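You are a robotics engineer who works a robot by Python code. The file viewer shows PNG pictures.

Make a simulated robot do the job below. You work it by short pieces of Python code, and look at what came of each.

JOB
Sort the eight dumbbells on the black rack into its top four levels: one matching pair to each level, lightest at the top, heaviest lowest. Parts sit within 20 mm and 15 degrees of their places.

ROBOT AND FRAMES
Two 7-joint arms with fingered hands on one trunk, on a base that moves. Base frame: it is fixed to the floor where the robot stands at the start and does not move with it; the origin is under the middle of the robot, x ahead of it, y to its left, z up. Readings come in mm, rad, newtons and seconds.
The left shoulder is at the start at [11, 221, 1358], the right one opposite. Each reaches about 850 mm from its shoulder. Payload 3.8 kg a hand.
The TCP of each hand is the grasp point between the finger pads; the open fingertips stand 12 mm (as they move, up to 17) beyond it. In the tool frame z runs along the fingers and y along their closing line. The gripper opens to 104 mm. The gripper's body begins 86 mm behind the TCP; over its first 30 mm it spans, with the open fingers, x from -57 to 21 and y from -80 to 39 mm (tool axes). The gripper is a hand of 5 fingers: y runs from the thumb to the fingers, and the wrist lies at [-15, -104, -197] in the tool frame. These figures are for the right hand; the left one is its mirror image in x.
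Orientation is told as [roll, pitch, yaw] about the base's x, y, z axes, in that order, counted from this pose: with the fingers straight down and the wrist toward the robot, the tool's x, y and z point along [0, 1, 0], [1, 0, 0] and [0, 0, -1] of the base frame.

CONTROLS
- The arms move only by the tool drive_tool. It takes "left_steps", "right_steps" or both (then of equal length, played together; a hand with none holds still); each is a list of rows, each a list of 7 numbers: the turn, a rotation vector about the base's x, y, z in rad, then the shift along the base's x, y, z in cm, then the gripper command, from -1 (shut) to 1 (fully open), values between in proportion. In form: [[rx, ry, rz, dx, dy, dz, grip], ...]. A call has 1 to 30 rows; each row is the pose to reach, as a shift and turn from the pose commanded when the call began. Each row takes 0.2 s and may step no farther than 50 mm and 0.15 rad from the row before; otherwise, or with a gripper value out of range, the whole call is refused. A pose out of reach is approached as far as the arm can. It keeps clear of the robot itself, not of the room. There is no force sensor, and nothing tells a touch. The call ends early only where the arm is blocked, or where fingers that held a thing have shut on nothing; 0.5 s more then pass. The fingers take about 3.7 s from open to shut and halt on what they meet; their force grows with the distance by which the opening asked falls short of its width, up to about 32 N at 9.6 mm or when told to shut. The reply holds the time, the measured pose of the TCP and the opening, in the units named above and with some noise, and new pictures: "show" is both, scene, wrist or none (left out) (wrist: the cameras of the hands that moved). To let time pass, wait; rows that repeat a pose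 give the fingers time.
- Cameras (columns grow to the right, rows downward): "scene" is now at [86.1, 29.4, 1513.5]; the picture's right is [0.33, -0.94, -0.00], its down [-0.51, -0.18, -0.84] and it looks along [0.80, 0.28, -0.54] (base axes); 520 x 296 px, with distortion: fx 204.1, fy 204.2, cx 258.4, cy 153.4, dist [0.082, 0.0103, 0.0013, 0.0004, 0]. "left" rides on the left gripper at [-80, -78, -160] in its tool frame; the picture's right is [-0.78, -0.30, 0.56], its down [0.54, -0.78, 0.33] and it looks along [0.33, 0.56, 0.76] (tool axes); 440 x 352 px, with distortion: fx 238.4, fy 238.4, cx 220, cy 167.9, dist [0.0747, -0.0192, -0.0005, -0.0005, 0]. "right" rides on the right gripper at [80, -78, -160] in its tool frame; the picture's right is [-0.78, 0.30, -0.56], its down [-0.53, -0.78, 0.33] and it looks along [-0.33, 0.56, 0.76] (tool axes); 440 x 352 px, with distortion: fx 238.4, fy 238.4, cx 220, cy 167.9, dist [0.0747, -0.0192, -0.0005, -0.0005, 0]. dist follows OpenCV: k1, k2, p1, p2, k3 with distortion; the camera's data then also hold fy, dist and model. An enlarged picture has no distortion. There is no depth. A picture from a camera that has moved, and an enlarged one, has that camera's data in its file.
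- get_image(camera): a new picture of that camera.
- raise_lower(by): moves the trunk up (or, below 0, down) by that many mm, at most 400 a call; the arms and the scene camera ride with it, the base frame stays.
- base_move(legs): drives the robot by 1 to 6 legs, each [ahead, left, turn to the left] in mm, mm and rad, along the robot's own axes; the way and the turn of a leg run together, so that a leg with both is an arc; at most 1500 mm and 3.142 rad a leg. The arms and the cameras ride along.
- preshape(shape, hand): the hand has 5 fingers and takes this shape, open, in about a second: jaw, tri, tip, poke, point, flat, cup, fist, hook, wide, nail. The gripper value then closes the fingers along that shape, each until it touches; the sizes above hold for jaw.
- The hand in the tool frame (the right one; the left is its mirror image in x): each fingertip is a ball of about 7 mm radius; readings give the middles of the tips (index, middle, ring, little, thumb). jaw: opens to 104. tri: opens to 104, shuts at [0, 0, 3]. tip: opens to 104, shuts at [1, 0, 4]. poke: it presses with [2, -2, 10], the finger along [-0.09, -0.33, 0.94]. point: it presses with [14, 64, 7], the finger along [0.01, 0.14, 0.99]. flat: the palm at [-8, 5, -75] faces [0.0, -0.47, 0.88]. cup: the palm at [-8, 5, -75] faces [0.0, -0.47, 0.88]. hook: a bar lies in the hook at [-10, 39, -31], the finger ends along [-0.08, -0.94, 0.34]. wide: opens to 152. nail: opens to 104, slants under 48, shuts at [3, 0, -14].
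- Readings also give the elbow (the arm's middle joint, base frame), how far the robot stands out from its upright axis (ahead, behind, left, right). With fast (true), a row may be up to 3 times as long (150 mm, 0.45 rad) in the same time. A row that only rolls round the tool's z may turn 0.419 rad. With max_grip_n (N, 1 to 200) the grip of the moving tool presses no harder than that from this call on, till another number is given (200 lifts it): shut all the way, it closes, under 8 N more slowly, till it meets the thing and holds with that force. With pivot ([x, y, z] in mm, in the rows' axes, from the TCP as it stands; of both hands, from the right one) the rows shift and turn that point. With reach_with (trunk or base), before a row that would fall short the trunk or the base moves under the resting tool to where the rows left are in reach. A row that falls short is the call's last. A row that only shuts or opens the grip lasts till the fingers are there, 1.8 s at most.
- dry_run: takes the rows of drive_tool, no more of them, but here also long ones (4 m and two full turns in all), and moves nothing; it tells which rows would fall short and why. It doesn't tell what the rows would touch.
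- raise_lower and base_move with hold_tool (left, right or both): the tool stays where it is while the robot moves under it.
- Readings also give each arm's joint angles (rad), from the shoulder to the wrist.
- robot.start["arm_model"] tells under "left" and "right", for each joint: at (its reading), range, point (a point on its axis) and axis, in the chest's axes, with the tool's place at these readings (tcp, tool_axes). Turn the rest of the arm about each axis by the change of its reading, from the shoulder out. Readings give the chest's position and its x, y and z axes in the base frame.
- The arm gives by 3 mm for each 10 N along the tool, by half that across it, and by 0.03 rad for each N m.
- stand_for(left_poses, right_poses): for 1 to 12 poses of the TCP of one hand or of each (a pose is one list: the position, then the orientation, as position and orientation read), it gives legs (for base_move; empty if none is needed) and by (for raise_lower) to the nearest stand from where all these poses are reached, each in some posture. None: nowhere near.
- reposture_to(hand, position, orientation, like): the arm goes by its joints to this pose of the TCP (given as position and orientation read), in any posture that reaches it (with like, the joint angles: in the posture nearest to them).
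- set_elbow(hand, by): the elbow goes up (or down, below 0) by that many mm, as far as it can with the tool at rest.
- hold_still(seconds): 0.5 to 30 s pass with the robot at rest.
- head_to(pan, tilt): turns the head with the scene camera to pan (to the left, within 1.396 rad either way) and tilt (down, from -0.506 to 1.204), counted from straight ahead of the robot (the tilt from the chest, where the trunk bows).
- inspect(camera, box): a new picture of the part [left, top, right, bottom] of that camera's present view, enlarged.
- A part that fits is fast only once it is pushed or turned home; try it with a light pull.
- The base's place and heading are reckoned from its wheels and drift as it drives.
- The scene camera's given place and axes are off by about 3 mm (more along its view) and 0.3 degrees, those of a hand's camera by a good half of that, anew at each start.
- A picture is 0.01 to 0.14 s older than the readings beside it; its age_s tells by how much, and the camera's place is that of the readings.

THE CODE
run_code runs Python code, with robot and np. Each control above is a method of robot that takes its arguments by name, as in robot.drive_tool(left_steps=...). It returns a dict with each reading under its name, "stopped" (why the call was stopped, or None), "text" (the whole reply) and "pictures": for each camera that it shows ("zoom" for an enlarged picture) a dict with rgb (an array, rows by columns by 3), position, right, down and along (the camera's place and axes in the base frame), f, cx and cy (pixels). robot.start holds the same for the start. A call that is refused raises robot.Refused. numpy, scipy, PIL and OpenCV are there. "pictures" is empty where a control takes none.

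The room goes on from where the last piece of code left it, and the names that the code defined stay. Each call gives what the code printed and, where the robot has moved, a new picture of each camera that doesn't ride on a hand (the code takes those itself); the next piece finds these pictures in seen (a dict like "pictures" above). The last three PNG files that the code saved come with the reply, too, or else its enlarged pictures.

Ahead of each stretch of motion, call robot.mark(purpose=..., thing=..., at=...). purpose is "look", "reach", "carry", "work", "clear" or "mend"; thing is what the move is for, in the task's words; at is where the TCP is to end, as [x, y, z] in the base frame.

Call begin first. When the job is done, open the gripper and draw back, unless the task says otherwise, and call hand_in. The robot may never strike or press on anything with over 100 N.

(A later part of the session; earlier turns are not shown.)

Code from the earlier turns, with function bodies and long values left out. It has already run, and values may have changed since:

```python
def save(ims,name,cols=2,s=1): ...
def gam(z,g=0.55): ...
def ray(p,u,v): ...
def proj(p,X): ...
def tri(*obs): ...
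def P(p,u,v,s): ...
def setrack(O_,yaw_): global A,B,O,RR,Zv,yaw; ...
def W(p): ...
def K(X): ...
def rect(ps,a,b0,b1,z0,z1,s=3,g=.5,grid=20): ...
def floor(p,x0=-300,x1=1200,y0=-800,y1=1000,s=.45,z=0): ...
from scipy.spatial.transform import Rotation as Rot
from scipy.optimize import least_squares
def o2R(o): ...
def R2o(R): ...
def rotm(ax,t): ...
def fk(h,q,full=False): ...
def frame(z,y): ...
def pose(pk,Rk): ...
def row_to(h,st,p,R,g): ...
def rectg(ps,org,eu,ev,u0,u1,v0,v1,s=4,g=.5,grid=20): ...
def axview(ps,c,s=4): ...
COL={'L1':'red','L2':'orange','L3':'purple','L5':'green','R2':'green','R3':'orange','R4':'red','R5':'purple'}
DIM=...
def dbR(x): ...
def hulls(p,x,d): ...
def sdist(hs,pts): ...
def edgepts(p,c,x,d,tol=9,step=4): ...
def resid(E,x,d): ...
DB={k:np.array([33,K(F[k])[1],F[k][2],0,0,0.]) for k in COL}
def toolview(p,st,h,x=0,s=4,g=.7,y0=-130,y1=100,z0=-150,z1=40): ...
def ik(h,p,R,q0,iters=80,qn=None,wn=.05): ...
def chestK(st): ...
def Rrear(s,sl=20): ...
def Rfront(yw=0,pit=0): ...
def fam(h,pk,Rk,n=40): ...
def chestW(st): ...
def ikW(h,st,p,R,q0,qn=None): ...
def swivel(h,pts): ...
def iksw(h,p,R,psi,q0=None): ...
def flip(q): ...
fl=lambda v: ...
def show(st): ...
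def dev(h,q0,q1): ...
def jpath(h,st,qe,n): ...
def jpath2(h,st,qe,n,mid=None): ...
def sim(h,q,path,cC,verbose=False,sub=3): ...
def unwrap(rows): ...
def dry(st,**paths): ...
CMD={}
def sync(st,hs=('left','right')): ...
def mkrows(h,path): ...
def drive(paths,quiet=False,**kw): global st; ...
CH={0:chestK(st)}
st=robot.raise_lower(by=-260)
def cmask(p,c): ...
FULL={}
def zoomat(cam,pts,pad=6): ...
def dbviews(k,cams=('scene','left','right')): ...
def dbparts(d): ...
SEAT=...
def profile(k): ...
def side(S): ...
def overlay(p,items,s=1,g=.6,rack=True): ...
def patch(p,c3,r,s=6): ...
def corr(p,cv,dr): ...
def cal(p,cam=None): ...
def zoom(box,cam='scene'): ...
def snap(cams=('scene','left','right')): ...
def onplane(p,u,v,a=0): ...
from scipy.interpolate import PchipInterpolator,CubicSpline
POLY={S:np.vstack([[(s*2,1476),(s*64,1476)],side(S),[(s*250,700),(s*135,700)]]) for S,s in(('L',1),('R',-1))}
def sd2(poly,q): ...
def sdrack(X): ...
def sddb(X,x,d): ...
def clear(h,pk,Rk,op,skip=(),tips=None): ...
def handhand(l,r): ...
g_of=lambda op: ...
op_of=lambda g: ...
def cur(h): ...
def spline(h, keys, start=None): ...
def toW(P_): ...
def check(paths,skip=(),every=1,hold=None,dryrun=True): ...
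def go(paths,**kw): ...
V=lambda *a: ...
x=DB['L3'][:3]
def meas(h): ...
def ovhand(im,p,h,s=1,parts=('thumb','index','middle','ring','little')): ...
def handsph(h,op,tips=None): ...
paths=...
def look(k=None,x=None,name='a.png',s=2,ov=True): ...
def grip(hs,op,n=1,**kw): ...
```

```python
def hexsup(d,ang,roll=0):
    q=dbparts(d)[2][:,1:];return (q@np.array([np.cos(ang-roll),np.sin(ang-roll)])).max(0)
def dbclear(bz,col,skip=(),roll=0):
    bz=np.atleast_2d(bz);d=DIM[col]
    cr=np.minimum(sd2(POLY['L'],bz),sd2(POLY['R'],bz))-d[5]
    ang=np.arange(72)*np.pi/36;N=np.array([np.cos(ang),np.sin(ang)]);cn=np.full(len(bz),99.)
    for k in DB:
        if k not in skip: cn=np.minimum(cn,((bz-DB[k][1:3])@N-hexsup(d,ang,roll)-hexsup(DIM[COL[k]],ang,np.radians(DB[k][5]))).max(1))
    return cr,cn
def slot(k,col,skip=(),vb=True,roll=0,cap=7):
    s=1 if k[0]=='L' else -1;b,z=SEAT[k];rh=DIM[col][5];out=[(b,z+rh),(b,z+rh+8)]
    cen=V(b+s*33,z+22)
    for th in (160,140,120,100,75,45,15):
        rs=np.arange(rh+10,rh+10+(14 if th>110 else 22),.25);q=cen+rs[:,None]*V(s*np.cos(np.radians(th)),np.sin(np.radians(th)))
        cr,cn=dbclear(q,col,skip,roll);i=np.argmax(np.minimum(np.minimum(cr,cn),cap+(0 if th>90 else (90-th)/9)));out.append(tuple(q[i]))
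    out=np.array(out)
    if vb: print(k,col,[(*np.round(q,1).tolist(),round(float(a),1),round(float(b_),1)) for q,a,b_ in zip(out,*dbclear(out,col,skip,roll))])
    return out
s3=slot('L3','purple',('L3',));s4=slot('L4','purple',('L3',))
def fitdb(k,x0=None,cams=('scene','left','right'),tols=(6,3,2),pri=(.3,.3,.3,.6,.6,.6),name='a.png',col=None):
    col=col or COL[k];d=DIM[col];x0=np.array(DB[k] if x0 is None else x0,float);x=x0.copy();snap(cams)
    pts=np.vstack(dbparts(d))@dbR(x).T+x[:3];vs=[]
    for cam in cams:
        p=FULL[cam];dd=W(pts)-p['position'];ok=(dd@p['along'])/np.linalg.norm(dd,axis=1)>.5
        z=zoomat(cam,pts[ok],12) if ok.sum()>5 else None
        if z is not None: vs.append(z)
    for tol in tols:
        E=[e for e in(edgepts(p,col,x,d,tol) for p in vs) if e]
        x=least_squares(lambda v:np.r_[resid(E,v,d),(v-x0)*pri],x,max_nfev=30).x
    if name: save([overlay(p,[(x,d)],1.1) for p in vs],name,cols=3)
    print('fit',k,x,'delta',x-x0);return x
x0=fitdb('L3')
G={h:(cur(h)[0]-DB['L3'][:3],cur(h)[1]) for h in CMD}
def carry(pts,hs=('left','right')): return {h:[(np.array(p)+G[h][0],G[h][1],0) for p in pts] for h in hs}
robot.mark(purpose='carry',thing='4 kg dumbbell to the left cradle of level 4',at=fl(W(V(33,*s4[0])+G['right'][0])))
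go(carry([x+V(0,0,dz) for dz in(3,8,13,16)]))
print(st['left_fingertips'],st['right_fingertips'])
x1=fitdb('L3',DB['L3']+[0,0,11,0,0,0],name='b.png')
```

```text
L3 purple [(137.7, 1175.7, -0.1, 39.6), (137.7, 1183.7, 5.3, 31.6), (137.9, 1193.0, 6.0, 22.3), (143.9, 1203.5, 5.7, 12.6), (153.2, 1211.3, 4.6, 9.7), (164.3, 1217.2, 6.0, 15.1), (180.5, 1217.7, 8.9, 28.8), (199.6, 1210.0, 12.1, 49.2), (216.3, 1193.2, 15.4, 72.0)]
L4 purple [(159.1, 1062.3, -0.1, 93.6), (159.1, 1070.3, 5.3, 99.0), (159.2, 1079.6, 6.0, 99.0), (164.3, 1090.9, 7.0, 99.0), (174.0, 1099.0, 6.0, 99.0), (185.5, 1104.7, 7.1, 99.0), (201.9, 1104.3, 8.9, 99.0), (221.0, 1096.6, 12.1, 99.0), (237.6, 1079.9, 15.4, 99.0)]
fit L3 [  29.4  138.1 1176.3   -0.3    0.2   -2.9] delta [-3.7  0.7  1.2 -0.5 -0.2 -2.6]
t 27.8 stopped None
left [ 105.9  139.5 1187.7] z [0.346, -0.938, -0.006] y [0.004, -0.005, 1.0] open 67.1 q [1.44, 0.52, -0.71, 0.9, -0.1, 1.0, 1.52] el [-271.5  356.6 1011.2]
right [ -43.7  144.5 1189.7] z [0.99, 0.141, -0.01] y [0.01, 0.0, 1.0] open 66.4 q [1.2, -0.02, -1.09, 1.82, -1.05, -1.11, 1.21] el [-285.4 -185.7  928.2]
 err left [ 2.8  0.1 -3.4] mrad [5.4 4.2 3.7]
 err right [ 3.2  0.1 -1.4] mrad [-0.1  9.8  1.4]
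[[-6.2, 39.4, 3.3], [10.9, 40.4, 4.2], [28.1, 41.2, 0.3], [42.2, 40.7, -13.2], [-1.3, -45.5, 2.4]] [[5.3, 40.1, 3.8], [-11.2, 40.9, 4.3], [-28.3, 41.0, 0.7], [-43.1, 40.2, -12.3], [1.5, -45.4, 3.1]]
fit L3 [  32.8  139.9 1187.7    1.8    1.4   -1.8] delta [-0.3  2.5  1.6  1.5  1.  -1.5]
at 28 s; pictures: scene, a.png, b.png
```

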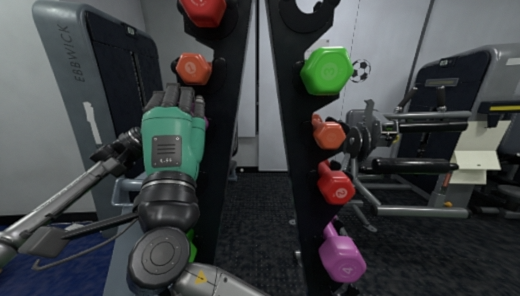

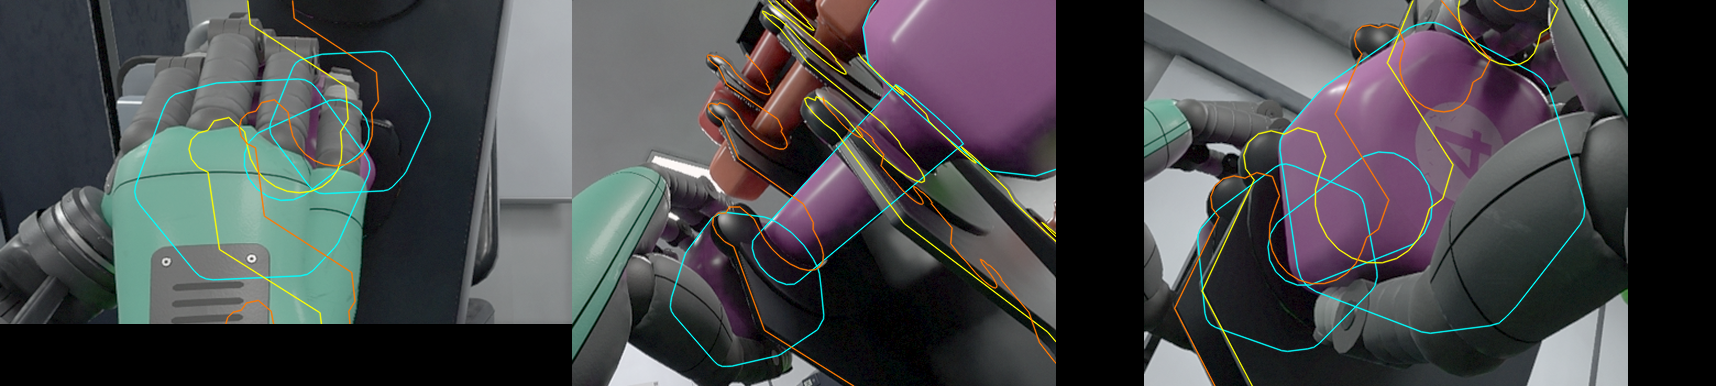

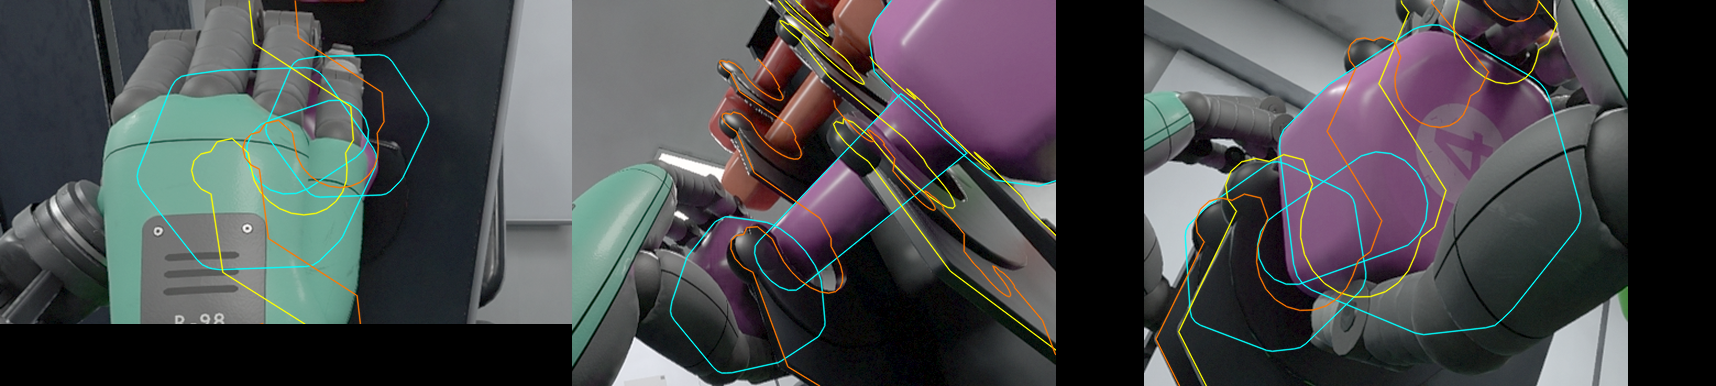

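```python
def setG(xa,hs=('left','right')):
    global G,XA
    XA=np.array(xa[:3],float);G={h:(cur(h)[0]-XA,cur(h)[1]) for h in hs}
def timed(pts,vfun,acc=5.,v0=3.):
    pts=np.array(pts,float);s=np.r_[0,np.cumsum(np.linalg.norm(np.diff(pts[:,:3],axis=0),axis=1))]
    cs=PchipInterpolator(s,pts);u=np.linspace(0,s[-1],400);q=cs(u);ds=np.linalg.norm(np.diff(q[:,:3],axis=0),axis=1)
    v=np.array(vfun(q),float)*np.ones(400);v[0]=v[-1]=v0
    for i in range(1,400): v[i]=min(v[i],np.sqrt(v[i-1]**2+2*acc*ds[i-1]))
    for i in range(398,-1,-1): v[i]=min(v[i],np.sqrt(v[i+1]**2+2*acc*ds[i]))
    t=np.r_[0,np.cumsum(2*ds/(v[1:]+v[:-1]))];n=int(np.ceil(t[-1]))
    return cs(np.interp(np.linspace(0,t[-1],n+1)[1:],t,u))
def vclear(col,skip,lo=5.5,hi=24):
    return lambda q:np.clip(np.minimum(*dbclear(q[:,1:3],col,skip))*1.1,lo,hi)
a3=lambda bz,a=33:np.c_[np.full(len(bz),a),bz]
setG([35.3,138.5,1187.2])
pts=np.vstack([XA,a3(s3[2:]),a3([(232,1150)]),a3([(222,1110)]),a3([s4[6]+[3,0]])]);pts[1,0]=34.3
q=timed(pts,vclear('purple',('L3',)));print(len(q));print(np.c_[q,np.array(dbclear(q[:,1:],'purple',('L3',))).T])
paths=carry(q);check(paths,skip=('L3',),hold=('left','right'),every=2)
```

```text
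20
[[  34.4  137.9 1192.1    5.9   23.2]
 [  33.5  139.8 1198.3    6.1   17.1]
 [  33.   143.7 1203.1    5.7   12.9]
 [  33.   147.7 1207.2    4.9   10.2]
 [  33.   151.9 1210.4    4.6    9.6]
 [  33.   156.3 1213.4    4.6   10.6]
 [  33.   160.9 1216.2    4.8   12.5]
 [  33.   166.7 1217.3    6.1   17. ]
 [  33.   173.7 1217.6    7.3   22.9]
 [  33.   182.5 1217.5    9.4   30.6]
 [  33.   193.  1213.9   11.7   41.5]
 [  33.   203.9 1207.    12.6   54.4]
 [  33.   213.7 1197.    14.4   67.9]
 [  33.   222.5 1182.1   18.8   82.9]
 [  33.   230.4 1162.    29.    99. ]
 [  33.   231.3 1139.2   35.3   99. ]
 [  33.   227.2 1120.3   32.5   99. ]
 [  33.   219.5 1108.2   20.9   99. ]
 [  33.   210.1 1105.1   12.9   99. ]
 [  33.   204.9 1104.3    9.8   99. ]]
2  l [101, 141, 1202] (2.6, 'thumb', 'rack') q[1.5, 0.5, -0.7, 0.9, -0.1, 1.0, 1.5] sw45 r [-49, 146, 1202] (4.3, 'ring', 'L2') q[1.2, -0.0, -1.1, 1.8, -1.0, -1.1, 1.2] sw56 hh 107
4  l [101, 149, 1211] (4.5, 'thumb', 'rack') q[1.5, 0.5, -0.7, 0.9, -0.1, 1.0, 1.6] sw45 r [-49, 154, 1211] (-1.7, 'ring', 'L2') q[1.2, -0.1, -1.1, 1.8, -1.0, -1.1, 1.2] sw57 hh 107
6  l [101, 157, 1217] (7.4, 'thumb', 'rack') q[1.5, 0.6, -0.7, 0.9, -0.1, 1.0, 1.6] sw45 r [-49, 162, 1217] (0.3, 'little', 'L2') q[1.3, -0.1, -1.1, 1.8, -1.0, -1.1, 1.2] sw57 hh 107
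8  l [101, 168, 1221] (12.0, 'thumb', 'rack') q[1.5, 0.6, -0.7, 0.9, -0.1, 1.0, 1.6] sw45 r [-49, 173, 1221] (2.3, 'little', 'L2') q[1.3, -0.1, -1.1, 1.7, -1.0, -1.1, 1.2] sw57 hh 107
10  l [101, 183, 1221] (18.8, 'thumb', 'rack') q[1.5, 0.6, -0.7, 0.8, -0.1, 1.1, 1.6] sw44 r [-49, 188, 1221] (12.4, 'little', 'L2') q[1.3, -0.2, -1.1, 1.7, -1.0, -1.1, 1.2] sw57 hh 107
12  l [101, 205, 1211] (28.0, 'thumb', 'rack') q[1.5, 0.6, -0.7, 0.8, -0.1, 1.1, 1.6] sw44 r [-49, 210, 1211] (34.3, 'little', 'L2') q[1.3, -0.2, -1.1, 1.6, -1.1, -1.1, 1.2] sw58 hh 107
14  l [101, 223, 1186] (43.8, 'thumb', 'rack') q[1.5, 0.6, -0.7, 0.7, -0.1, 1.2, 1.6] sw44 r [-49, 228, 1186] (52.3, 'ring', 'rack') q[1.3, -0.3, -1.2, 1.5, -1.1, -1.2, 1.3] sw59 hh 107
16  l [101, 232, 1143] (38.9, 'thumb', 'rack') q[1.4, 0.6, -0.7, 0.7, -0.1, 1.3, 1.5] sw44 r [-49, 237, 1143] (39.4, 'ring', 'rack') q[1.2, -0.3, -1.2, 1.5, -1.2, -1.2, 1.4] sw59 hh 107
18  l [101, 220, 1112] (24.3, 'thumb', 'rack') q[1.4, 0.6, -0.7, 0.7, -0.1, 1.3, 1.5] sw45 r [-49, 225, 1112] (37.4, 'ring', 'rack') q[1.2, -0.2, -1.3, 1.5, -1.3, -1.2, 1.4] sw59 hh 107
20  l [101, 206, 1108] (19.1, 'thumb', 'rack') q[1.4, 0.6, -0.7, 0.7, -0.1, 1.3, 1.5] sw45 r [-49, 211, 1108] (33.7, 'ring', 'rack') q[1.2, -0.1, -1.3, 1.6, -1.3, -1.2, 1.4] sw59 hh 107
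left min (2.6, 'thumb', 'rack', 2) max step 23 0.0
right min (-1.7, 'ring', 'L2', 4) max step 23 0.0
every row is in reach
at 28 s; pictures: scene
```

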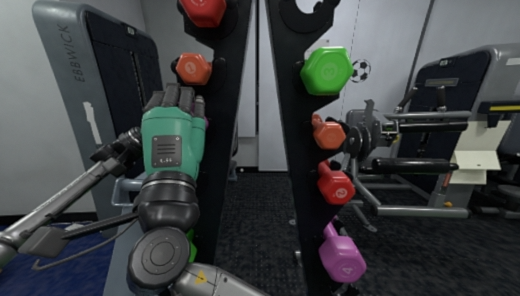

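```python
def setG(xa,hs=('left','right'),roll=0):
    global G,GM,XA
    XA=np.r_[xa[:3],roll];Ri=Rot.from_euler('x',-roll,degrees=True).as_matrix()
    G={h:(Ri@(cur(h)[0]-XA[:3]),Ri@cur(h)[1]) for h in hs};GM={h:(Ri@(meas(h)[0]-XA[:3]),Ri@meas(h)[1]) for h in hs}
def carry(pts,g=None):
    g=g or G;Rs=[Rot.from_euler('x',p[3] if len(p)>3 else 0,degrees=True).as_matrix() for p in pts]
    return {h:[(np.array(p[:3])+R@g[h][0],R@g[h][1],0) for p,R in zip(pts,Rs)] for h in g}
def ccheck(q,col,skip,every=1):
    pm=carry(q,GM)
    for i,p in enumerate(q):
        if i%every==0 or i==len(q)-1:
            print(i+1,p,np.ravel(dbclear(p[1:3],col,skip,np.radians(p[3]))),[clear(h,*pm[h][i],skip=skip,tips=st[h+'_fingertips']) for h in pm])
    check(carry(q),skip=skip,hold=tuple(G),every=6)
def a4(bz,roll=0,a=33): bz=np.atleast_2d(bz);return np.c_[np.full(len(bz),a),bz,np.ones(len(bz))*roll]
setG([35.3,138.5,1187.2])
pts=np.vstack([XA,a4(s3[2:],[-3,-10,-14,-14,-12,-9,-6]),a4((232,1150),-2),a4((222,1110)),a4(s4[6]+[3,0])]);pts[1,0]=34.3
q=timed(pts,vclear('purple',('L3',)));ccheck(q,'purple',('L3',))
```

```text
1 [  34.4  137.9 1192.1   -2.5] [ 5.9 22.5] [(5.3, 'thumb', 'rack'), (8.6, 'ring', 'L2')]
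2 [  33.5  139.8 1198.3   -6.5] [ 6.1 15.8] [(4.0, 'thumb', 'rack'), (2.5, 'ring', 'L2')]
3 [  33.   143.7 1203.1   -9.8] [ 5.7 12.2] [(4.2, 'thumb', 'rack'), (0.3, 'little', 'L2')]
4 [  33.   147.7 1207.2  -12.3] [ 4.9 11.4] [(5.3, 'thumb', 'rack'), (-2.5, 'little', 'L2')]
5 [  33.   151.9 1210.4  -13.9] [ 4.6 12.5] [(6.4, 'thumb', 'rack'), (-2.2, 'little', 'L2')]
6 [  33.   156.3 1213.4  -14. ] [ 4.6 13.4] [(7.6, 'thumb', 'rack'), (-0.6, 'little', 'L2')]
7 [  33.   160.9 1216.2  -14. ] [ 4.8 14.7] [(8.5, 'thumb', 'rack'), (1.2, 'little', 'L2')]
8 [  33.   166.7 1217.3  -13.9] [ 6.1 18. ] [(10.4, 'thumb', 'rack'), (4.6, 'little', 'L2')]
9 [  33.   173.7 1217.6  -13.1] [ 7.3 22.8] [(13.8, 'thumb', 'rack'), (9.3, 'little', 'L2')]
10 [  33.   182.5 1217.5  -11.7] [ 9.4 29.9] [(18.5, 'thumb', 'rack'), (16.0, 'little', 'L2')]
11 [  33.   193.  1213.9  -10.1] [11.7 40.8] [(22.9, 'thumb', 'rack'), (25.7, 'little', 'L2')]
12 [  33.   203.9 1207.    -8.3] [12.6 53.4] [(28.6, 'thumb', 'rack'), (37.0, 'little', 'L2')]
13 [  33.   213.7 1197.    -6.5] [14.4 67.7] [(35.6, 'thumb', 'rack'), (46.8, 'thumb', 'rack')]
14 [  33.   222.5 1182.1   -4.7] [18.8 83.7] [(42.9, 'thumb', 'rack'), (51.8, 'ring', 'rack')]
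15 [  33.   230.4 1162.    -2.9] [29. 99.] [(47.5, 'index', 'rack'), (43.0, 'ring', 'rack')]
16 [  33.   231.3 1139.2   -1.3] [35.3 99. ] [(38.5, 'thumb', 'rack'), (36.8, 'ring', 'rack')]
17 [  33.   227.2 1120.3   -0.3] [32.5 99. ] [(30.6, 'thumb', 'rack'), (36.0, 'ring', 'rack')]
18 [  33.   219.5 1108.2    0. ] [20.9 99. ] [(26.9, 'thumb', 'rack'), (34.2, 'ring', 'rack')]
19 [  33.   210.1 1105.1    0. ] [12.9 99. ] [(23.8, 'thumb', 'rack'), (31.0, 'ring', 'rack')]
20 [  33.   204.9 1104.3    0. ] [ 9.8 99. ] [(21.8, 'thumb', 'rack'), (30.1, 'ring', 'rack')]
6  l [101, 158, 1217] (5.0, 'thumb', 'rack') q[1.3, 0.5, -0.6, 0.9, 0.0, 1.0, 1.5] sw38 r [-49, 163, 1216] (1.7, 'little', 'L2') q[1.3, -0.0, -1.1, 1.8, -0.8, -1.1, 0.9] sw61 hh 107
12  l [101, 205, 1211] (25.5, 'thumb', 'rack') q[1.4, 0.6, -0.6, 0.8, -0.0, 1.1, 1.6] sw41 r [-49, 210, 1210] (37.5, 'little', 'L2') q[1.3, -0.2, -1.1, 1.6, -1.0, -1.1, 1.1] sw60 hh 107
18  l [101, 220, 1112] (24.3, 'thumb', 'rack') q[1.4, 0.6, -0.7, 0.7, -0.1, 1.3, 1.5] sw44 r [-49, 225, 1112] (37.4, 'ring', 'rack') q[1.2, -0.2, -1.3, 1.5, -1.3, -1.2, 1.5] sw60 hh 107
20  l [101, 206, 1108] (19.1, 'thumb', 'rack') q[1.4, 0.6, -0.7, 0.7, -0.1, 1.3, 1.5] sw45 r [-49, 211, 1108] (33.7, 'ring', 'rack') q[1.2, -0.1, -1.3, 1.6, -1.2, -1.2, 1.4] sw60 hh 107
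left min (1.9, 'thumb', 'rack', 2) max step 23 0.07
right min (0.1, 'little', 'L2', 4) max step 23 0.07
every row is in reach
at 28 s; pictures: scene
```

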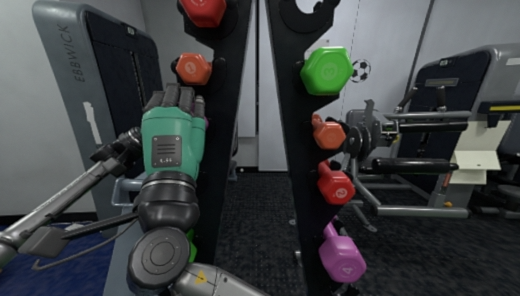

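```python
def timed(pts,vfun,acc=5.,v0=3.):
    pts=np.array(pts,float);s=np.r_[0,np.cumsum(np.linalg.norm(np.diff(pts,axis=0),axis=1))]
    cs=PchipInterpolator(s,pts);u=np.linspace(0,s[-1],400);q=cs(u);ds=np.linalg.norm(np.diff(q,axis=0),axis=1)
    v=np.array(vfun(q),float)*np.ones(400);v[0]=v[-1]=v0
    for i in range(1,400): v[i]=min(v[i],np.sqrt(v[i-1]**2+2*acc*ds[i-1]))
    for i in range(398,-1,-1): v[i]=min(v[i],np.sqrt(v[i+1]**2+2*acc*ds[i]))
    t=np.r_[0,np.cumsum(2*ds/(v[1:]+v[:-1]))];n=int(np.ceil(t[-1]))
    return cs(np.interp(np.linspace(0,t[-1],n+1)[1:],t,u))
pts=np.vstack([XA,a4(s3[2:],[-6,-18,-22,-19,-14,-10,-6],32),a4((232,1150),-2),a4((222,1110)),a4(s4[6]+[3,0])]);pts[1,0]=33.5
q=timed(pts,vclear('purple',('L3',)));ccheck(q,'purple',('L3',))
```

```text
1 [  34.1  137.9 1190.7   -3.5] [ 5.7 23.7] [(4.7, 'thumb', 'rack'), (9.7, 'ring', 'L2')]
2 [  33.1  138.2 1195.    -8.4] [ 6.4 18.5] [(1.9, 'thumb', 'rack'), (5.2, 'ring', 'L2')]
3 [  32.4  140.4 1199.   -13.5] [ 6.  14.9] [(0.2, 'thumb', 'rack'), (2.4, 'little', 'L2')]
4 [  32.   143.4 1202.8  -17.5] [ 5.7 13.4] [(-0.3, 'thumb', 'rack'), (-0.7, 'little', 'L2')]
5 [  32.   147.1 1206.7  -20.2] [ 5.  13.3] [(0.5, 'thumb', 'rack'), (-0.6, 'little', 'L2')]
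6 [  32.   151.2 1209.9  -21.8] [ 4.7 13.1] [(2.2, 'thumb', 'rack'), (1.4, 'little', 'L2')]
7 [  32.   155.7 1213.   -21.7] [ 4.6 13.5] [(4.5, 'thumb', 'rack'), (3.0, 'little', 'L2')]
8 [  32.   160.2 1215.9  -20.4] [ 4.7 14.6] [(6.6, 'thumb', 'rack'), (4.1, 'little', 'L2')]
9 [  32.   165.6 1217.2  -18.6] [ 6.  16.7] [(8.1, 'thumb', 'rack'), (6.6, 'little', 'L2')]
10 [  32.   172.2 1217.5  -16.5] [ 7.  21.7] [(11.7, 'thumb', 'rack'), (10.5, 'little', 'L2')]
11 [  32.   180.5 1217.7  -14. ] [ 8.9 27.7] [(15.6, 'thumb', 'rack'), (15.9, 'little', 'L2')]
12 [  32.   190.8 1214.9  -11.8] [11.1 37.9] [(20.7, 'thumb', 'rack'), (24.7, 'little', 'L2')]
13 [  32.   201.8 1208.5   -9.5] [12.4 50.9] [(26.4, 'thumb', 'rack'), (35.4, 'little', 'L2')]
14 [  32.   212.1 1199.1   -7. ] [13.8 65. ] [(33.5, 'thumb', 'rack'), (45.6, 'thumb', 'rack')]
15 [  32.1  221.1 1184.8   -4.9] [17.6 81.1] [(41.1, 'thumb', 'rack'), (52.9, 'little', 'rack')]
16 [  32.7  229.5 1165.1   -3.1] [27.4 98.9] [(47.9, 'index', 'rack'), (44.3, 'ring', 'rack')]
17 [  33.   231.5 1141.6   -1.5] [35.6 99. ] [(39.9, 'thumb', 'rack'), (37.2, 'ring', 'rack')]
18 [  33.   227.6 1121.6   -0.4] [32.7 99. ] [(31.0, 'thumb', 'rack'), (35.9, 'ring', 'rack')]
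19 [  33.   220.1 1108.5    0. ] [21.6 99. ] [(27.1, 'thumb', 'rack'), (34.4, 'ring', 'rack')]
20 [  33.   210.3 1105.1    0. ] [13. 99.] [(23.9, 'thumb', 'rack'), (31.0, 'ring', 'rack')]
21 [  33.   204.9 1104.3    0. ] [ 9.8 99. ] [(21.8, 'thumb', 'rack'), (30.1, 'ring', 'rack')]
6  l [100, 153, 1213] (0.4, 'thumb', 'rack') q[1.3, 0.4, -0.5, 1.0, 0.1, 0.9, 1.4] sw34 r [-50, 158, 1211] (3.9, 'little', 'L2') q[1.4, 0.1, -1.1, 1.9, -0.7, -1.0, 0.8] sw64 hh 107
12  l [100, 192, 1219] (18.0, 'thumb', 'rack') q[1.4, 0.5, -0.6, 0.9, 0.0, 1.0, 1.5] sw39 r [-50, 197, 1218] (25.4, 'little', 'L2') q[1.3, -0.1, -1.1, 1.7, -0.9, -1.1, 1.0] sw61 hh 107
18  l [101, 229, 1126] (29.4, 'thumb', 'rack') q[1.4, 0.6, -0.7, 0.7, -0.1, 1.3, 1.5] sw44 r [-49, 234, 1125] (38.7, 'ring', 'rack') q[1.2, -0.2, -1.3, 1.5, -1.2, -1.2, 1.4] sw60 hh 107
21  l [101, 206, 1108] (19.1, 'thumb', 'rack') q[1.4, 0.6, -0.7, 0.7, -0.1, 1.3, 1.5] sw45 r [-49, 211, 1108] (33.7, 'ring', 'rack') q[1.2, -0.1, -1.3, 1.6, -1.2, -1.2, 1.4] sw60 hh 107
left min (-1.7, 'thumb', 'rack', 4) max step 24 0.088
right min (1.9, 'little', 'L2', 5) max step 23 0.088
every row is in reach
at 28 s; pictures: scene
```

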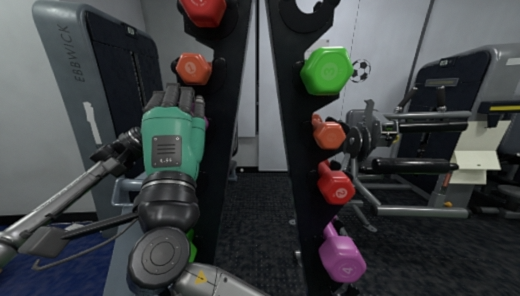

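```python
pts=np.vstack([XA,a4(s3[2:],[-3,-10,-13,-13,-11,-8,-5]),a4((232,1150),-2),a4((222,1110)),a4(s4[6]+[3,0])]);pts[1,0]=34.3;pts[2:4,1]+=[1.5,.8]
q=timed(pts,vclear('purple',('L3',)))
def yawed(g,deg):
    p,R=g['right'];Rz=Rot.from_euler('z',deg,degrees=True).as_matrix();pv=p+R@V(-5,0,3)
    return {'left':g['left'],'right':(pv+Rz@(p-pv),Rz@R)}
yw=np.interp(np.arange(len(q)),[-1,2.5],[0,-8])
paths={h:[carry([p],yawed(G,y_))[h][0] for p,y_ in zip(q,yw)] for h in G}
for p,y_ in list(zip(q,yw))[:9]: print(p,np.ravel(dbclear(p[1:3],'purple',('L3',),np.radians(p[3]))),[clear(h,*carry([p],yawed(GM,y_))[h][0],skip=('L3',),tips=st[h+'_fingertips']) for h in G])
check(paths,skip=('L3',),hold=tuple(G),every=6)
```

```text
[  34.5  137.9 1191.5   -2.2] [ 5.8 23.2] [(5.5, 'thumb', 'rack'), (9.7, 'ring', 'L2')]
[  33.7  139.2 1196.7   -5.5] [ 6.1 17.4] [(4.3, 'thumb', 'rack'), (4.6, 'ring', 'L2')]
[  33.2  142.5 1200.5   -8.2] [ 5.  14.2] [(4.4, 'thumb', 'rack'), (3.1, 'ring', 'L2')]
[  33.   145.9 1204.   -10.2] [ 4.7 12.5] [(5.2, 'thumb', 'rack'), (3.8, 'ring', 'L2')]
[  33.   149.4 1207.5  -12. ] [ 4.7 12.2] [(6.5, 'thumb', 'rack'), (3.1, 'little', 'L2')]
[  33.   153.3 1210.8  -13. ] [ 4.4 12.9] [(7.1, 'thumb', 'rack'), (3.2, 'little', 'L2')]
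[  33.   157.6 1213.9  -13. ] [ 4.8 13.7] [(8.1, 'thumb', 'rack'), (4.7, 'little', 'L2')]
[  33.   162.1 1216.6  -13. ] [ 5.1 15. ] [(8.9, 'thumb', 'rack'), (6.4, 'little', 'L2')]
[  33.   168.1 1217.4  -12.8] [ 6.2 18.7] [(11.5, 'thumb', 'rack'), (9.7, 'little', 'L2')]
6  l [101, 155, 1214] (4.4, 'thumb', 'rack') q[1.4, 0.5, -0.6, 0.9, 0.0, 1.0, 1.5] sw39 r [-49, 160, 1213] (6.0, 'little', 'L2') q[1.3, -0.1, -1.1, 1.8, -1.0, -1.2, 0.9] sw60 hh 106
12  l [101, 196, 1217] (21.3, 'thumb', 'rack') q[1.4, 0.5, -0.6, 0.9, -0.0, 1.1, 1.5] sw41 r [-49, 202, 1216] (31.0, 'little', 'L2') q[1.3, -0.2, -1.1, 1.6, -1.0, -1.2, 1.0] sw60 hh 106
18  l [101, 228, 1123] (28.6, 'thumb', 'rack') q[1.4, 0.6, -0.7, 0.7, -0.1, 1.3, 1.5] sw44 r [-49, 233, 1123] (41.8, 'ring', 'rack') q[1.2, -0.3, -1.3, 1.4, -1.3, -1.3, 1.4] sw60 hh 106
21  l [101, 206, 1108] (19.1, 'thumb', 'rack') q[1.4, 0.6, -0.7, 0.7, -0.1, 1.3, 1.5] sw45 r [-49, 211, 1108] (34.2, 'thumb', 'rack') q[1.2, -0.2, -1.3, 1.4, -1.3, -1.3, 1.4] sw60 hh 106
left min (2.1, 'thumb', 'rack', 2) max step 22 0.058
right min (3.0, 'ring', 'L2', 3) max step 22 0.07
every row is in reach
at 28 s; pictures: scene
```

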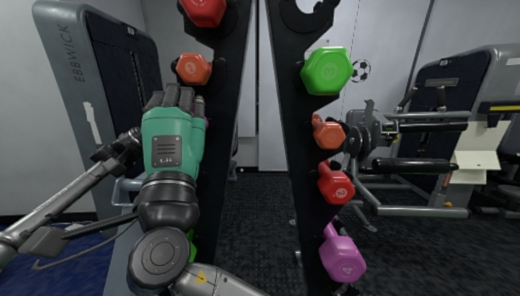

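```python
go(paths);G=yawed(G,-8);GM=yawed(GM,-8)
print(st['left_fingertips'],st['right_fingertips'])
def est(roll=0):
    R=Rot.from_euler('x',roll,degrees=True).as_matrix()
    for h in GM: print('by',h,meas(h)[0]-R@GM[h][0])
est();x2=fitdb('L3',np.r_[q[-1,:3],0,0,0]);print(q[-1])
look('L3',x2,'b.png')
```

```text
t 33.2 stopped None
left [ 102.3  205.7 1107.6] z [0.342, -0.94, -0.002] y [0.005, -0.001, 1.0] open 67.2 q [1.36, 0.55, -0.68, 0.72, -0.09, 1.26, 1.46] el [-283.6  358.7  995.2]
right [ -45.6  211.5 1108.8] z [1.0, 0.005, -0.003] y [0.004, -0.001, 1.0] open 66.1 q [1.56, -0.19, -1.6, 1.45, -0.87, -1.62, 1.55] el [-258.8 -136.7 1015.9]
 err left [ 1.5 -0.  -0.6] mrad [ 0.8  4.7 -0.3]
 err right [2.9 0.3 0.6] mrad [1.5 3.5 5. ]
[[-6.2, 39.4, 3.3], [10.5, 40.3, 4.4], [28.1, 41.2, 0.3], [42.2, 40.7, -13.2], [0.4, -45.9, 2.4]] [[7.0, 39.6, 3.1], [-9.5, 40.0, 4.0], [-27.6, 40.5, 0.9], [-43.1, 40.2, -12.3], [3.1, -46.2, 2.9]]
by left [  31.7  204.7 1107.1]
by right [  32.7  205.1 1106.3]
fit L3 [  31.8  203.6 1108.1   -0.7   -0.1   -0.5] delta [-1.2 -1.3  3.8 -0.7 -0.1 -0.5]
[  33.   204.9 1104.3    0. ]
at 33 s; pictures: scene, a.png, b.png
```

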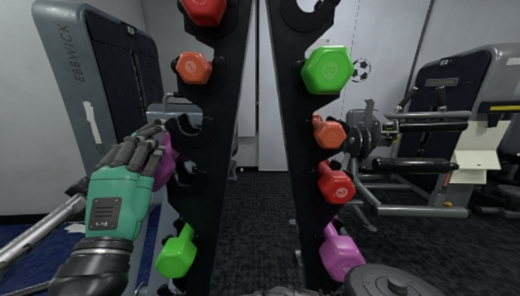

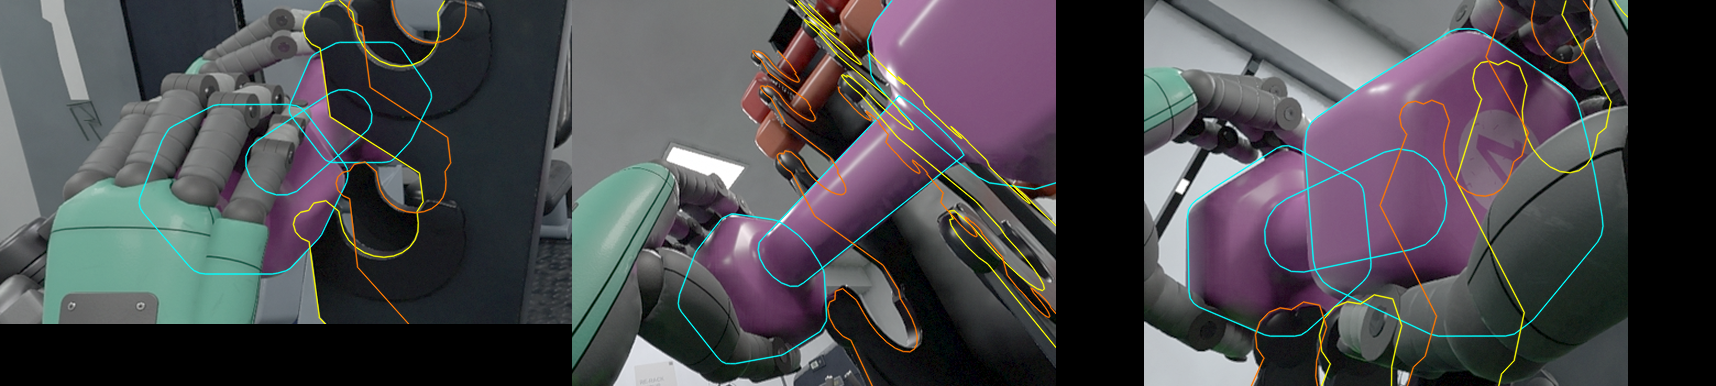

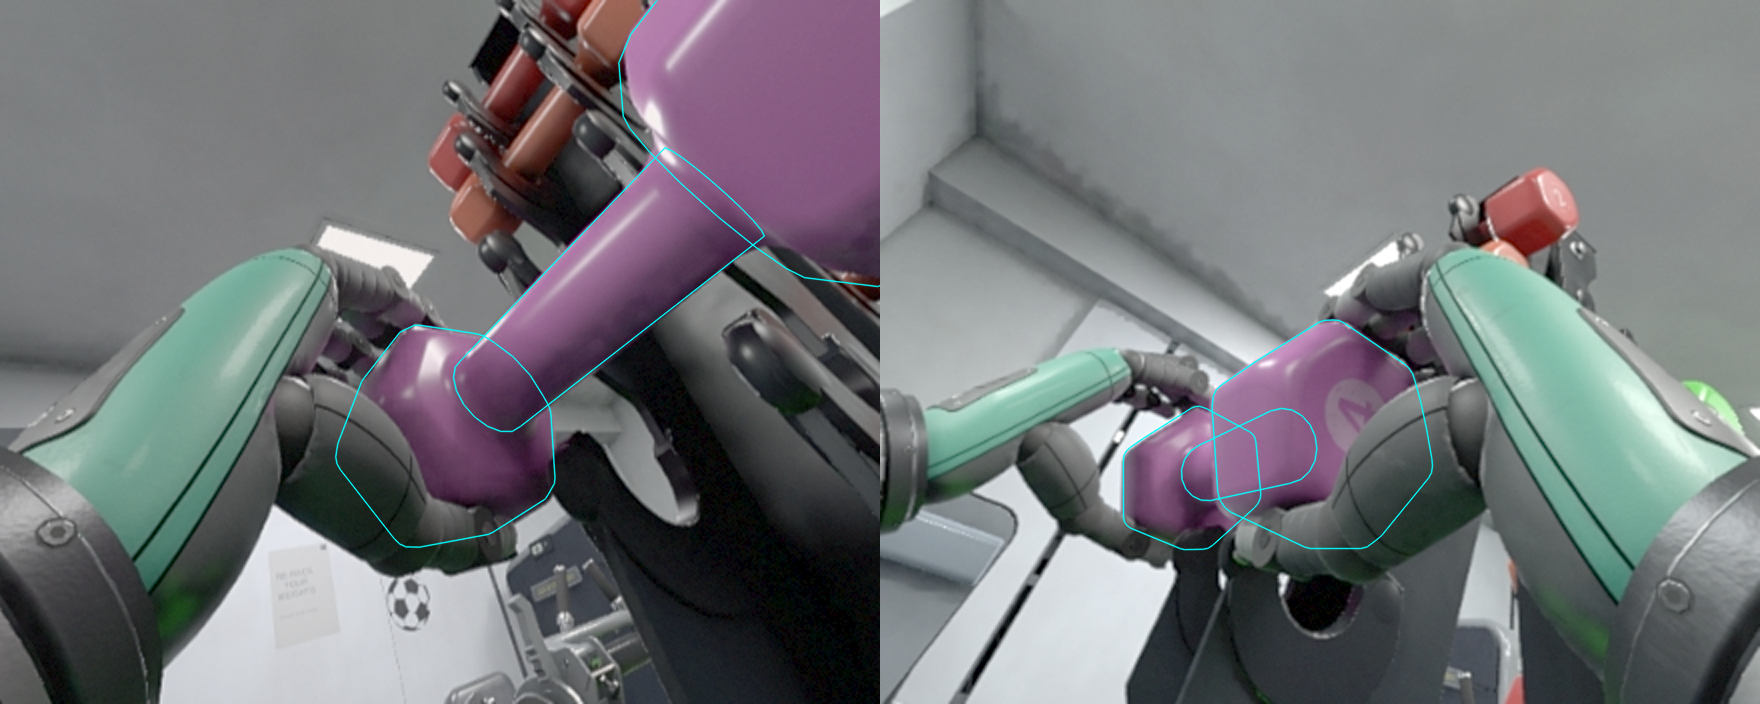

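```python
setG([32.3,204.3,1107])
pts=np.vstack([XA,a4(s4[5::-1],0,34.3),a4(s4[0]+[0,-3.5],0,34.3)])
q=timed(pts,vclear('purple',('L3',)));ccheck(q,'purple',('L3',),2)
go(carry(q));print(st['left_fingertips'],st['right_fingertips']);est()
def moved(k0,k1,a=33.5):
    COL[k1]=COL.pop(k0);DB.pop(k0);DB[k1]=V(a,SEAT[k1][0],SEAT[k1][1]+DIM[COL[k1]][5],0,0,0)
moved('L3','L4');fitdb('L4')
```

```text
1 [  33.1  199.1 1106.8    0. ] [10.7 99. ] [(19.3, 'thumb', 'rack'), (30.6, 'thumb', 'rack')]
3 [  34.3  182.7 1103.9    0. ] [ 6.7 99. ] [(13.3, 'thumb', 'rack'), (28.5, 'middle', 'rack')]
5 [  34.3  171.3 1097.2    0. ] [ 6.1 99. ] [(8.8, 'thumb', 'rack'), (28.5, 'middle', 'rack')]
7 [  34.3  162.  1087.3    0. ] [ 6.6 99. ] [(5.7, 'thumb', 'rack'), (28.5, 'middle', 'rack')]
9 [  34.3  159.1 1074.7    0. ] [ 5.4 99. ] [(5.5, 'thumb', 'rack'), (28.5, 'middle', 'rack')]
11 [  34.3  159.1 1063.6    0. ] [ 1.1 94.8] [(5.4, 'thumb', 'rack'), (29.3, 'middle', 'rack')]
12 [  34.3  159.1 1058.8    0. ] [-3.6 90.1] [(5.3, 'thumb', 'rack'), (29.4, 'thumb', 'rack')]
6  l [103, 168, 1094] (5.2, 'thumb', 'rack') q[1.3, 0.5, -0.7, 0.8, -0.1, 1.2, 1.4] sw45 r [-47, 173, 1094] (31.5, 'middle', 'rack') q[1.5, -0.1, -1.6, 1.6, -0.9, -1.7, 1.5] sw91 hh 106
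12  l [103, 161, 1060] (4.2, 'thumb', 'rack') q[1.3, 0.5, -0.7, 0.7, -0.1, 1.2, 1.3] sw45 r [-47, 166, 1060] (32.1, 'thumb', 'rack') q[1.5, -0.0, -1.7, 1.6, -0.9, -1.7, 1.6] sw91 hh 106
left min (4.2, 'thumb', 'rack', 10) max step 9 0.0
right min (31.5, 'middle', 'rack', 3) max step 9 0.0
every row is in reach
t 36.0 stopped None
left [ 102.5  161.2 1065.9] z [0.343, -0.939, 0.004] y [0.005, 0.006, 1.0] open 67.2 q [1.27, 0.48, -0.68, 0.74, -0.08, 1.24, 1.36] el [-283.4  340.7  968.4]
right [ -44.9  165.5 1064.9] z [1.0, -0.001, -0.004] y [0.004, -0.006, 1.0] open 65.8 q [1.4, -0.03, -1.58, 1.58, -1.04, -1.6, 1.55] el [-264.2 -180.5  972.4]
 err left [-0.3  0.7  5.9] mrad [-6.3  4.6  0.7]
 err right [ 1.6 -0.4  4.9] mrad [ 5.8  3.6 -1. ]
[[-6.2, 39.4, 3.3], [10.5, 41.0, 3.7], [28.1, 41.2, 0.3], [42.2, 40.7, -13.2], [0.4, -45.9, 2.4]] [[7.3, 40.4, 4.3], [-10.5, 41.4, 3.4], [-27.6, 40.5, 0.9], [-43.1, 40.2, -12.3], [1.8, -45.0, 2.8]]
by left [  32.5  159.8 1065.3]
by right [  33.   158.3 1063.1]
fit L4 [  30.7  158.8 1064.7    0.1   -0.9    0. ] delta [-2.8 -0.2  2.4  0.1 -0.9  0. ]
at 36 s; pictures: scene, a.png
```

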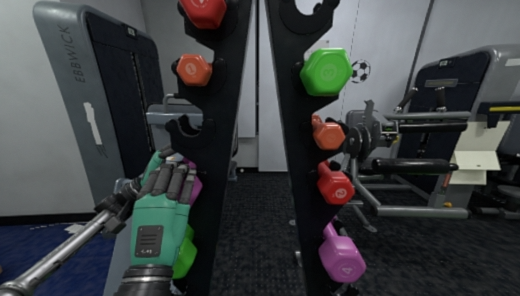

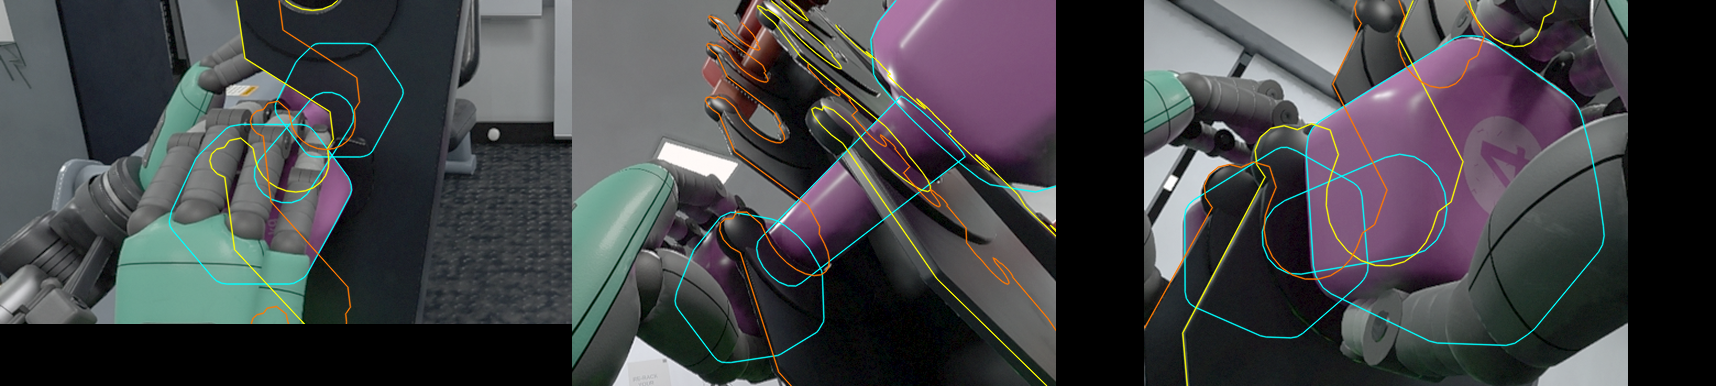

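```python
def release(hs,down,op,thing):
    P_={h:([(cur(h)[0]-V(0,0,down[h]),cur(h)[1],0)] if down else []) for h in hs}
    for h in hs: P_[h].append((cur(h)[0]-V(0,0,down[h] if down else 0),cur(h)[1],op))
    robot.mark(purpose='clear',thing=thing,at=fl(W(P_[hs[-1]][-1][0])))
    go(P_)
release(('left','right'),{'left':4,'right':2},103.8,'4 kg dumbbell on the left, level 4')
x=DB['L4'][:3]
paths={'left':spline('left',[(4,x+V(64,45,-3),Rrear(1,20),103.8),(8,V(88,262,1042),Rrear(1,20),100)]),
       'right':spline('right',[(4,x+V(-115,7,-3),Rfront(0),103.8),(8,V(-108,182,1042),Rfront(3),100)])}
check(paths,every=2)
```

```text
t 38.5 stopped None
left [  98.3  159.7 1058.4] z [0.343, -0.939, 0.001] y [-0.0, 0.001, 1.0] open 103.1 q [1.27, 0.47, -0.68, 0.72, -0.09, 1.25, 1.35] el [-283.7  340.9  967.3]
right [ -44.9  166.5 1057.8] z [1.0, -0.001, -0.006] y [0.006, -0.008, 1.0] open 101.8 q [1.39, -0.04, -1.58, 1.55, -1.04, -1.59, 1.57] el [-266.5 -175.8  970.1]
 err left [-4.5 -0.8  2.4] mrad [-0.8 -0.   0.7]
 err right [ 1.7  0.6 -0.2] mrad [ 8.   5.7 -1. ]
2  l [101, 176, 1058] (6.9, 'index', 'L4') q[1.3, 0.5, -0.7, 0.6, -0.1, 1.3, 1.4] sw45 r [-60, 166, 1059] (8.6, 'index', 'L4') q[1.4, -0.0, -1.6, 1.6, -1.1, -1.6, 1.5] sw83 hh 113
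4  l [98, 204, 1059] (18.7, 'thumb', 'rack') q[1.3, 0.5, -0.7, 0.6, -0.1, 1.4, 1.4] sw45 r [-82, 166, 1059] (15.7, 'middle', 'L4') q[1.4, -0.0, -1.6, 1.7, -1.1, -1.7, 1.5] sw82 hh 143
6  l [92, 239, 1051] (36.6, 'thumb', 'rack') q[1.4, 0.5, -0.7, 0.5, -0.1, 1.5, 1.4] sw44 r [-99, 174, 1051] (19.6, 'middle', 'L4') q[1.4, -0.0, -1.6, 1.7, -1.1, -1.7, 1.5] sw82 hh 172
8  l [88, 262, 1042] (52.2, 'index', 'rack') q[1.5, 0.4, -0.7, 0.2, -0.1, 1.6, 1.4] sw7 r [-108, 182, 1042] (24.6, 'middle', 'L4') q[1.3, -0.1, -1.7, 1.7, -1.1, -1.7, 1.5] sw82 hh 185
left min (2.7, 'index', 'L4', 1) max step 20 0.0
right min (5.2, 'index', 'L4', 1) max step 12 0.018
every row is in reach
at 39 s; pictures: scene
```

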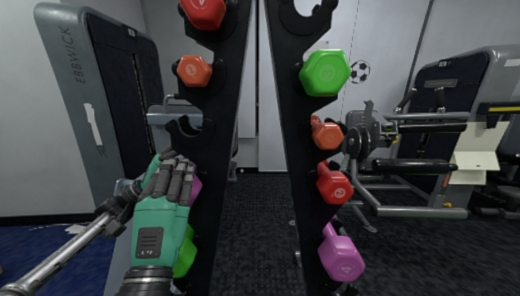

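```python
paths={'left':spline('left',[(4,x+V(62,45,-2),Rrear(1,22),103.8),(8,V(72,258,1042),Rrear(1,30),103.8)]),
       'right':spline('right',[(4,x+V(-115,7,-3),Rfront(0),103.8),(8,V(-108,182,1042),Rfront(3),103.8)])}
check(paths,every=4);go(paths)
robot.mark(purpose='reach',thing='3 kg dumbbell on the left, level 5',at=fl(W([-108,182,902])))
st=robot.raise_lower(by=-140);show(st);CH[-400]=chestK(st);print(CH[-400][0],np.round(CH[-400][1],3).tolist());sync(st)
fitdb('L4');fitdb('L5',name='b.png')
```

```text
4  l [96, 204, 1060] (16.6, 'thumb', 'rack') q[1.3, 0.5, -0.7, 0.7, -0.1, 1.3, 1.4] sw45 r [-82, 166, 1059] (15.7, 'middle', 'L4') q[1.4, -0.0, -1.6, 1.7, -1.1, -1.7, 1.5] sw82 hh 137
8  l [72, 258, 1042] (47.6, 'index', 'rack') q[1.0, 0.7, -0.6, 1.0, 0.0, 1.2, 1.3] sw48 r [-108, 182, 1042] (25.0, 'middle', 'L4') q[1.3, -0.1, -1.7, 1.7, -1.1, -1.7, 1.5] sw82 hh 152
left min (2.9, 'index', 'L4', 1) max step 20 0.047
right min (5.2, 'index', 'L4', 1) max step 12 0.018
every row is in reach
t 41.6 stopped None
left [  74.1  258.5 1042.2] z [0.495, -0.869, 0.001] y [-0.003, -0.001, 1.0] open 103.1 q [1.05, 0.71, -0.56, 0.97, -0.01, 1.17, 1.29] el [-337.6  406.4  942.8]
right [-105.1  183.2 1042.2] z [0.999, 0.052, -0.002] y [0.002, -0.004, 1.0] open 101.1 q [1.26, -0.06, -1.6, 1.66, -1.17, -1.61, 1.48] el [-283.1 -171.8  936.7]
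 err left [2.1 0.5 0.2] mrad [ 0.6 -2.7 -5.8]
 err right [2.9 1.2 0.2] mrad [ 4.4  1.9 -0.4]
t 43.9 stopped None
left [ 73.7 259.4 903.4] z [0.5, -0.866, -0.001] y [-0.0, -0.002, 1.0] open 103.1 q [1.02, 0.9, -0.35, 1.43, 0.06, 0.97, 1.31] el [-340.8  447.4  760.9]
right [-107.7  183.3  903. ] z [0.999, 0.05, -0.003] y [0.004, -0.011, 1.0] open 101.1 q [0.92, -0.18, -1.29, 1.84, -1.67, -1.17, 1.2] el [-340.6 -134.7  656. ]
[-500.6    5.4  924.7] [[0.889, 0.008, 0.458], [-0.007, 1.0, -0.004], [-0.458, 0.0, 0.889]]
fit L4 [  30.6  159.8 1062.     0.4    1.4   -0.7] delta [-2.9  0.8 -0.3  0.4  1.4 -0.7]
fit L5 [ 33.  178.4 898.2   0.4   0.5   0. ] delta [-1.4 -1.   1.5 -0.  -0.3  0.3]
at 44 s; pictures: scene, a.png, b.png
```

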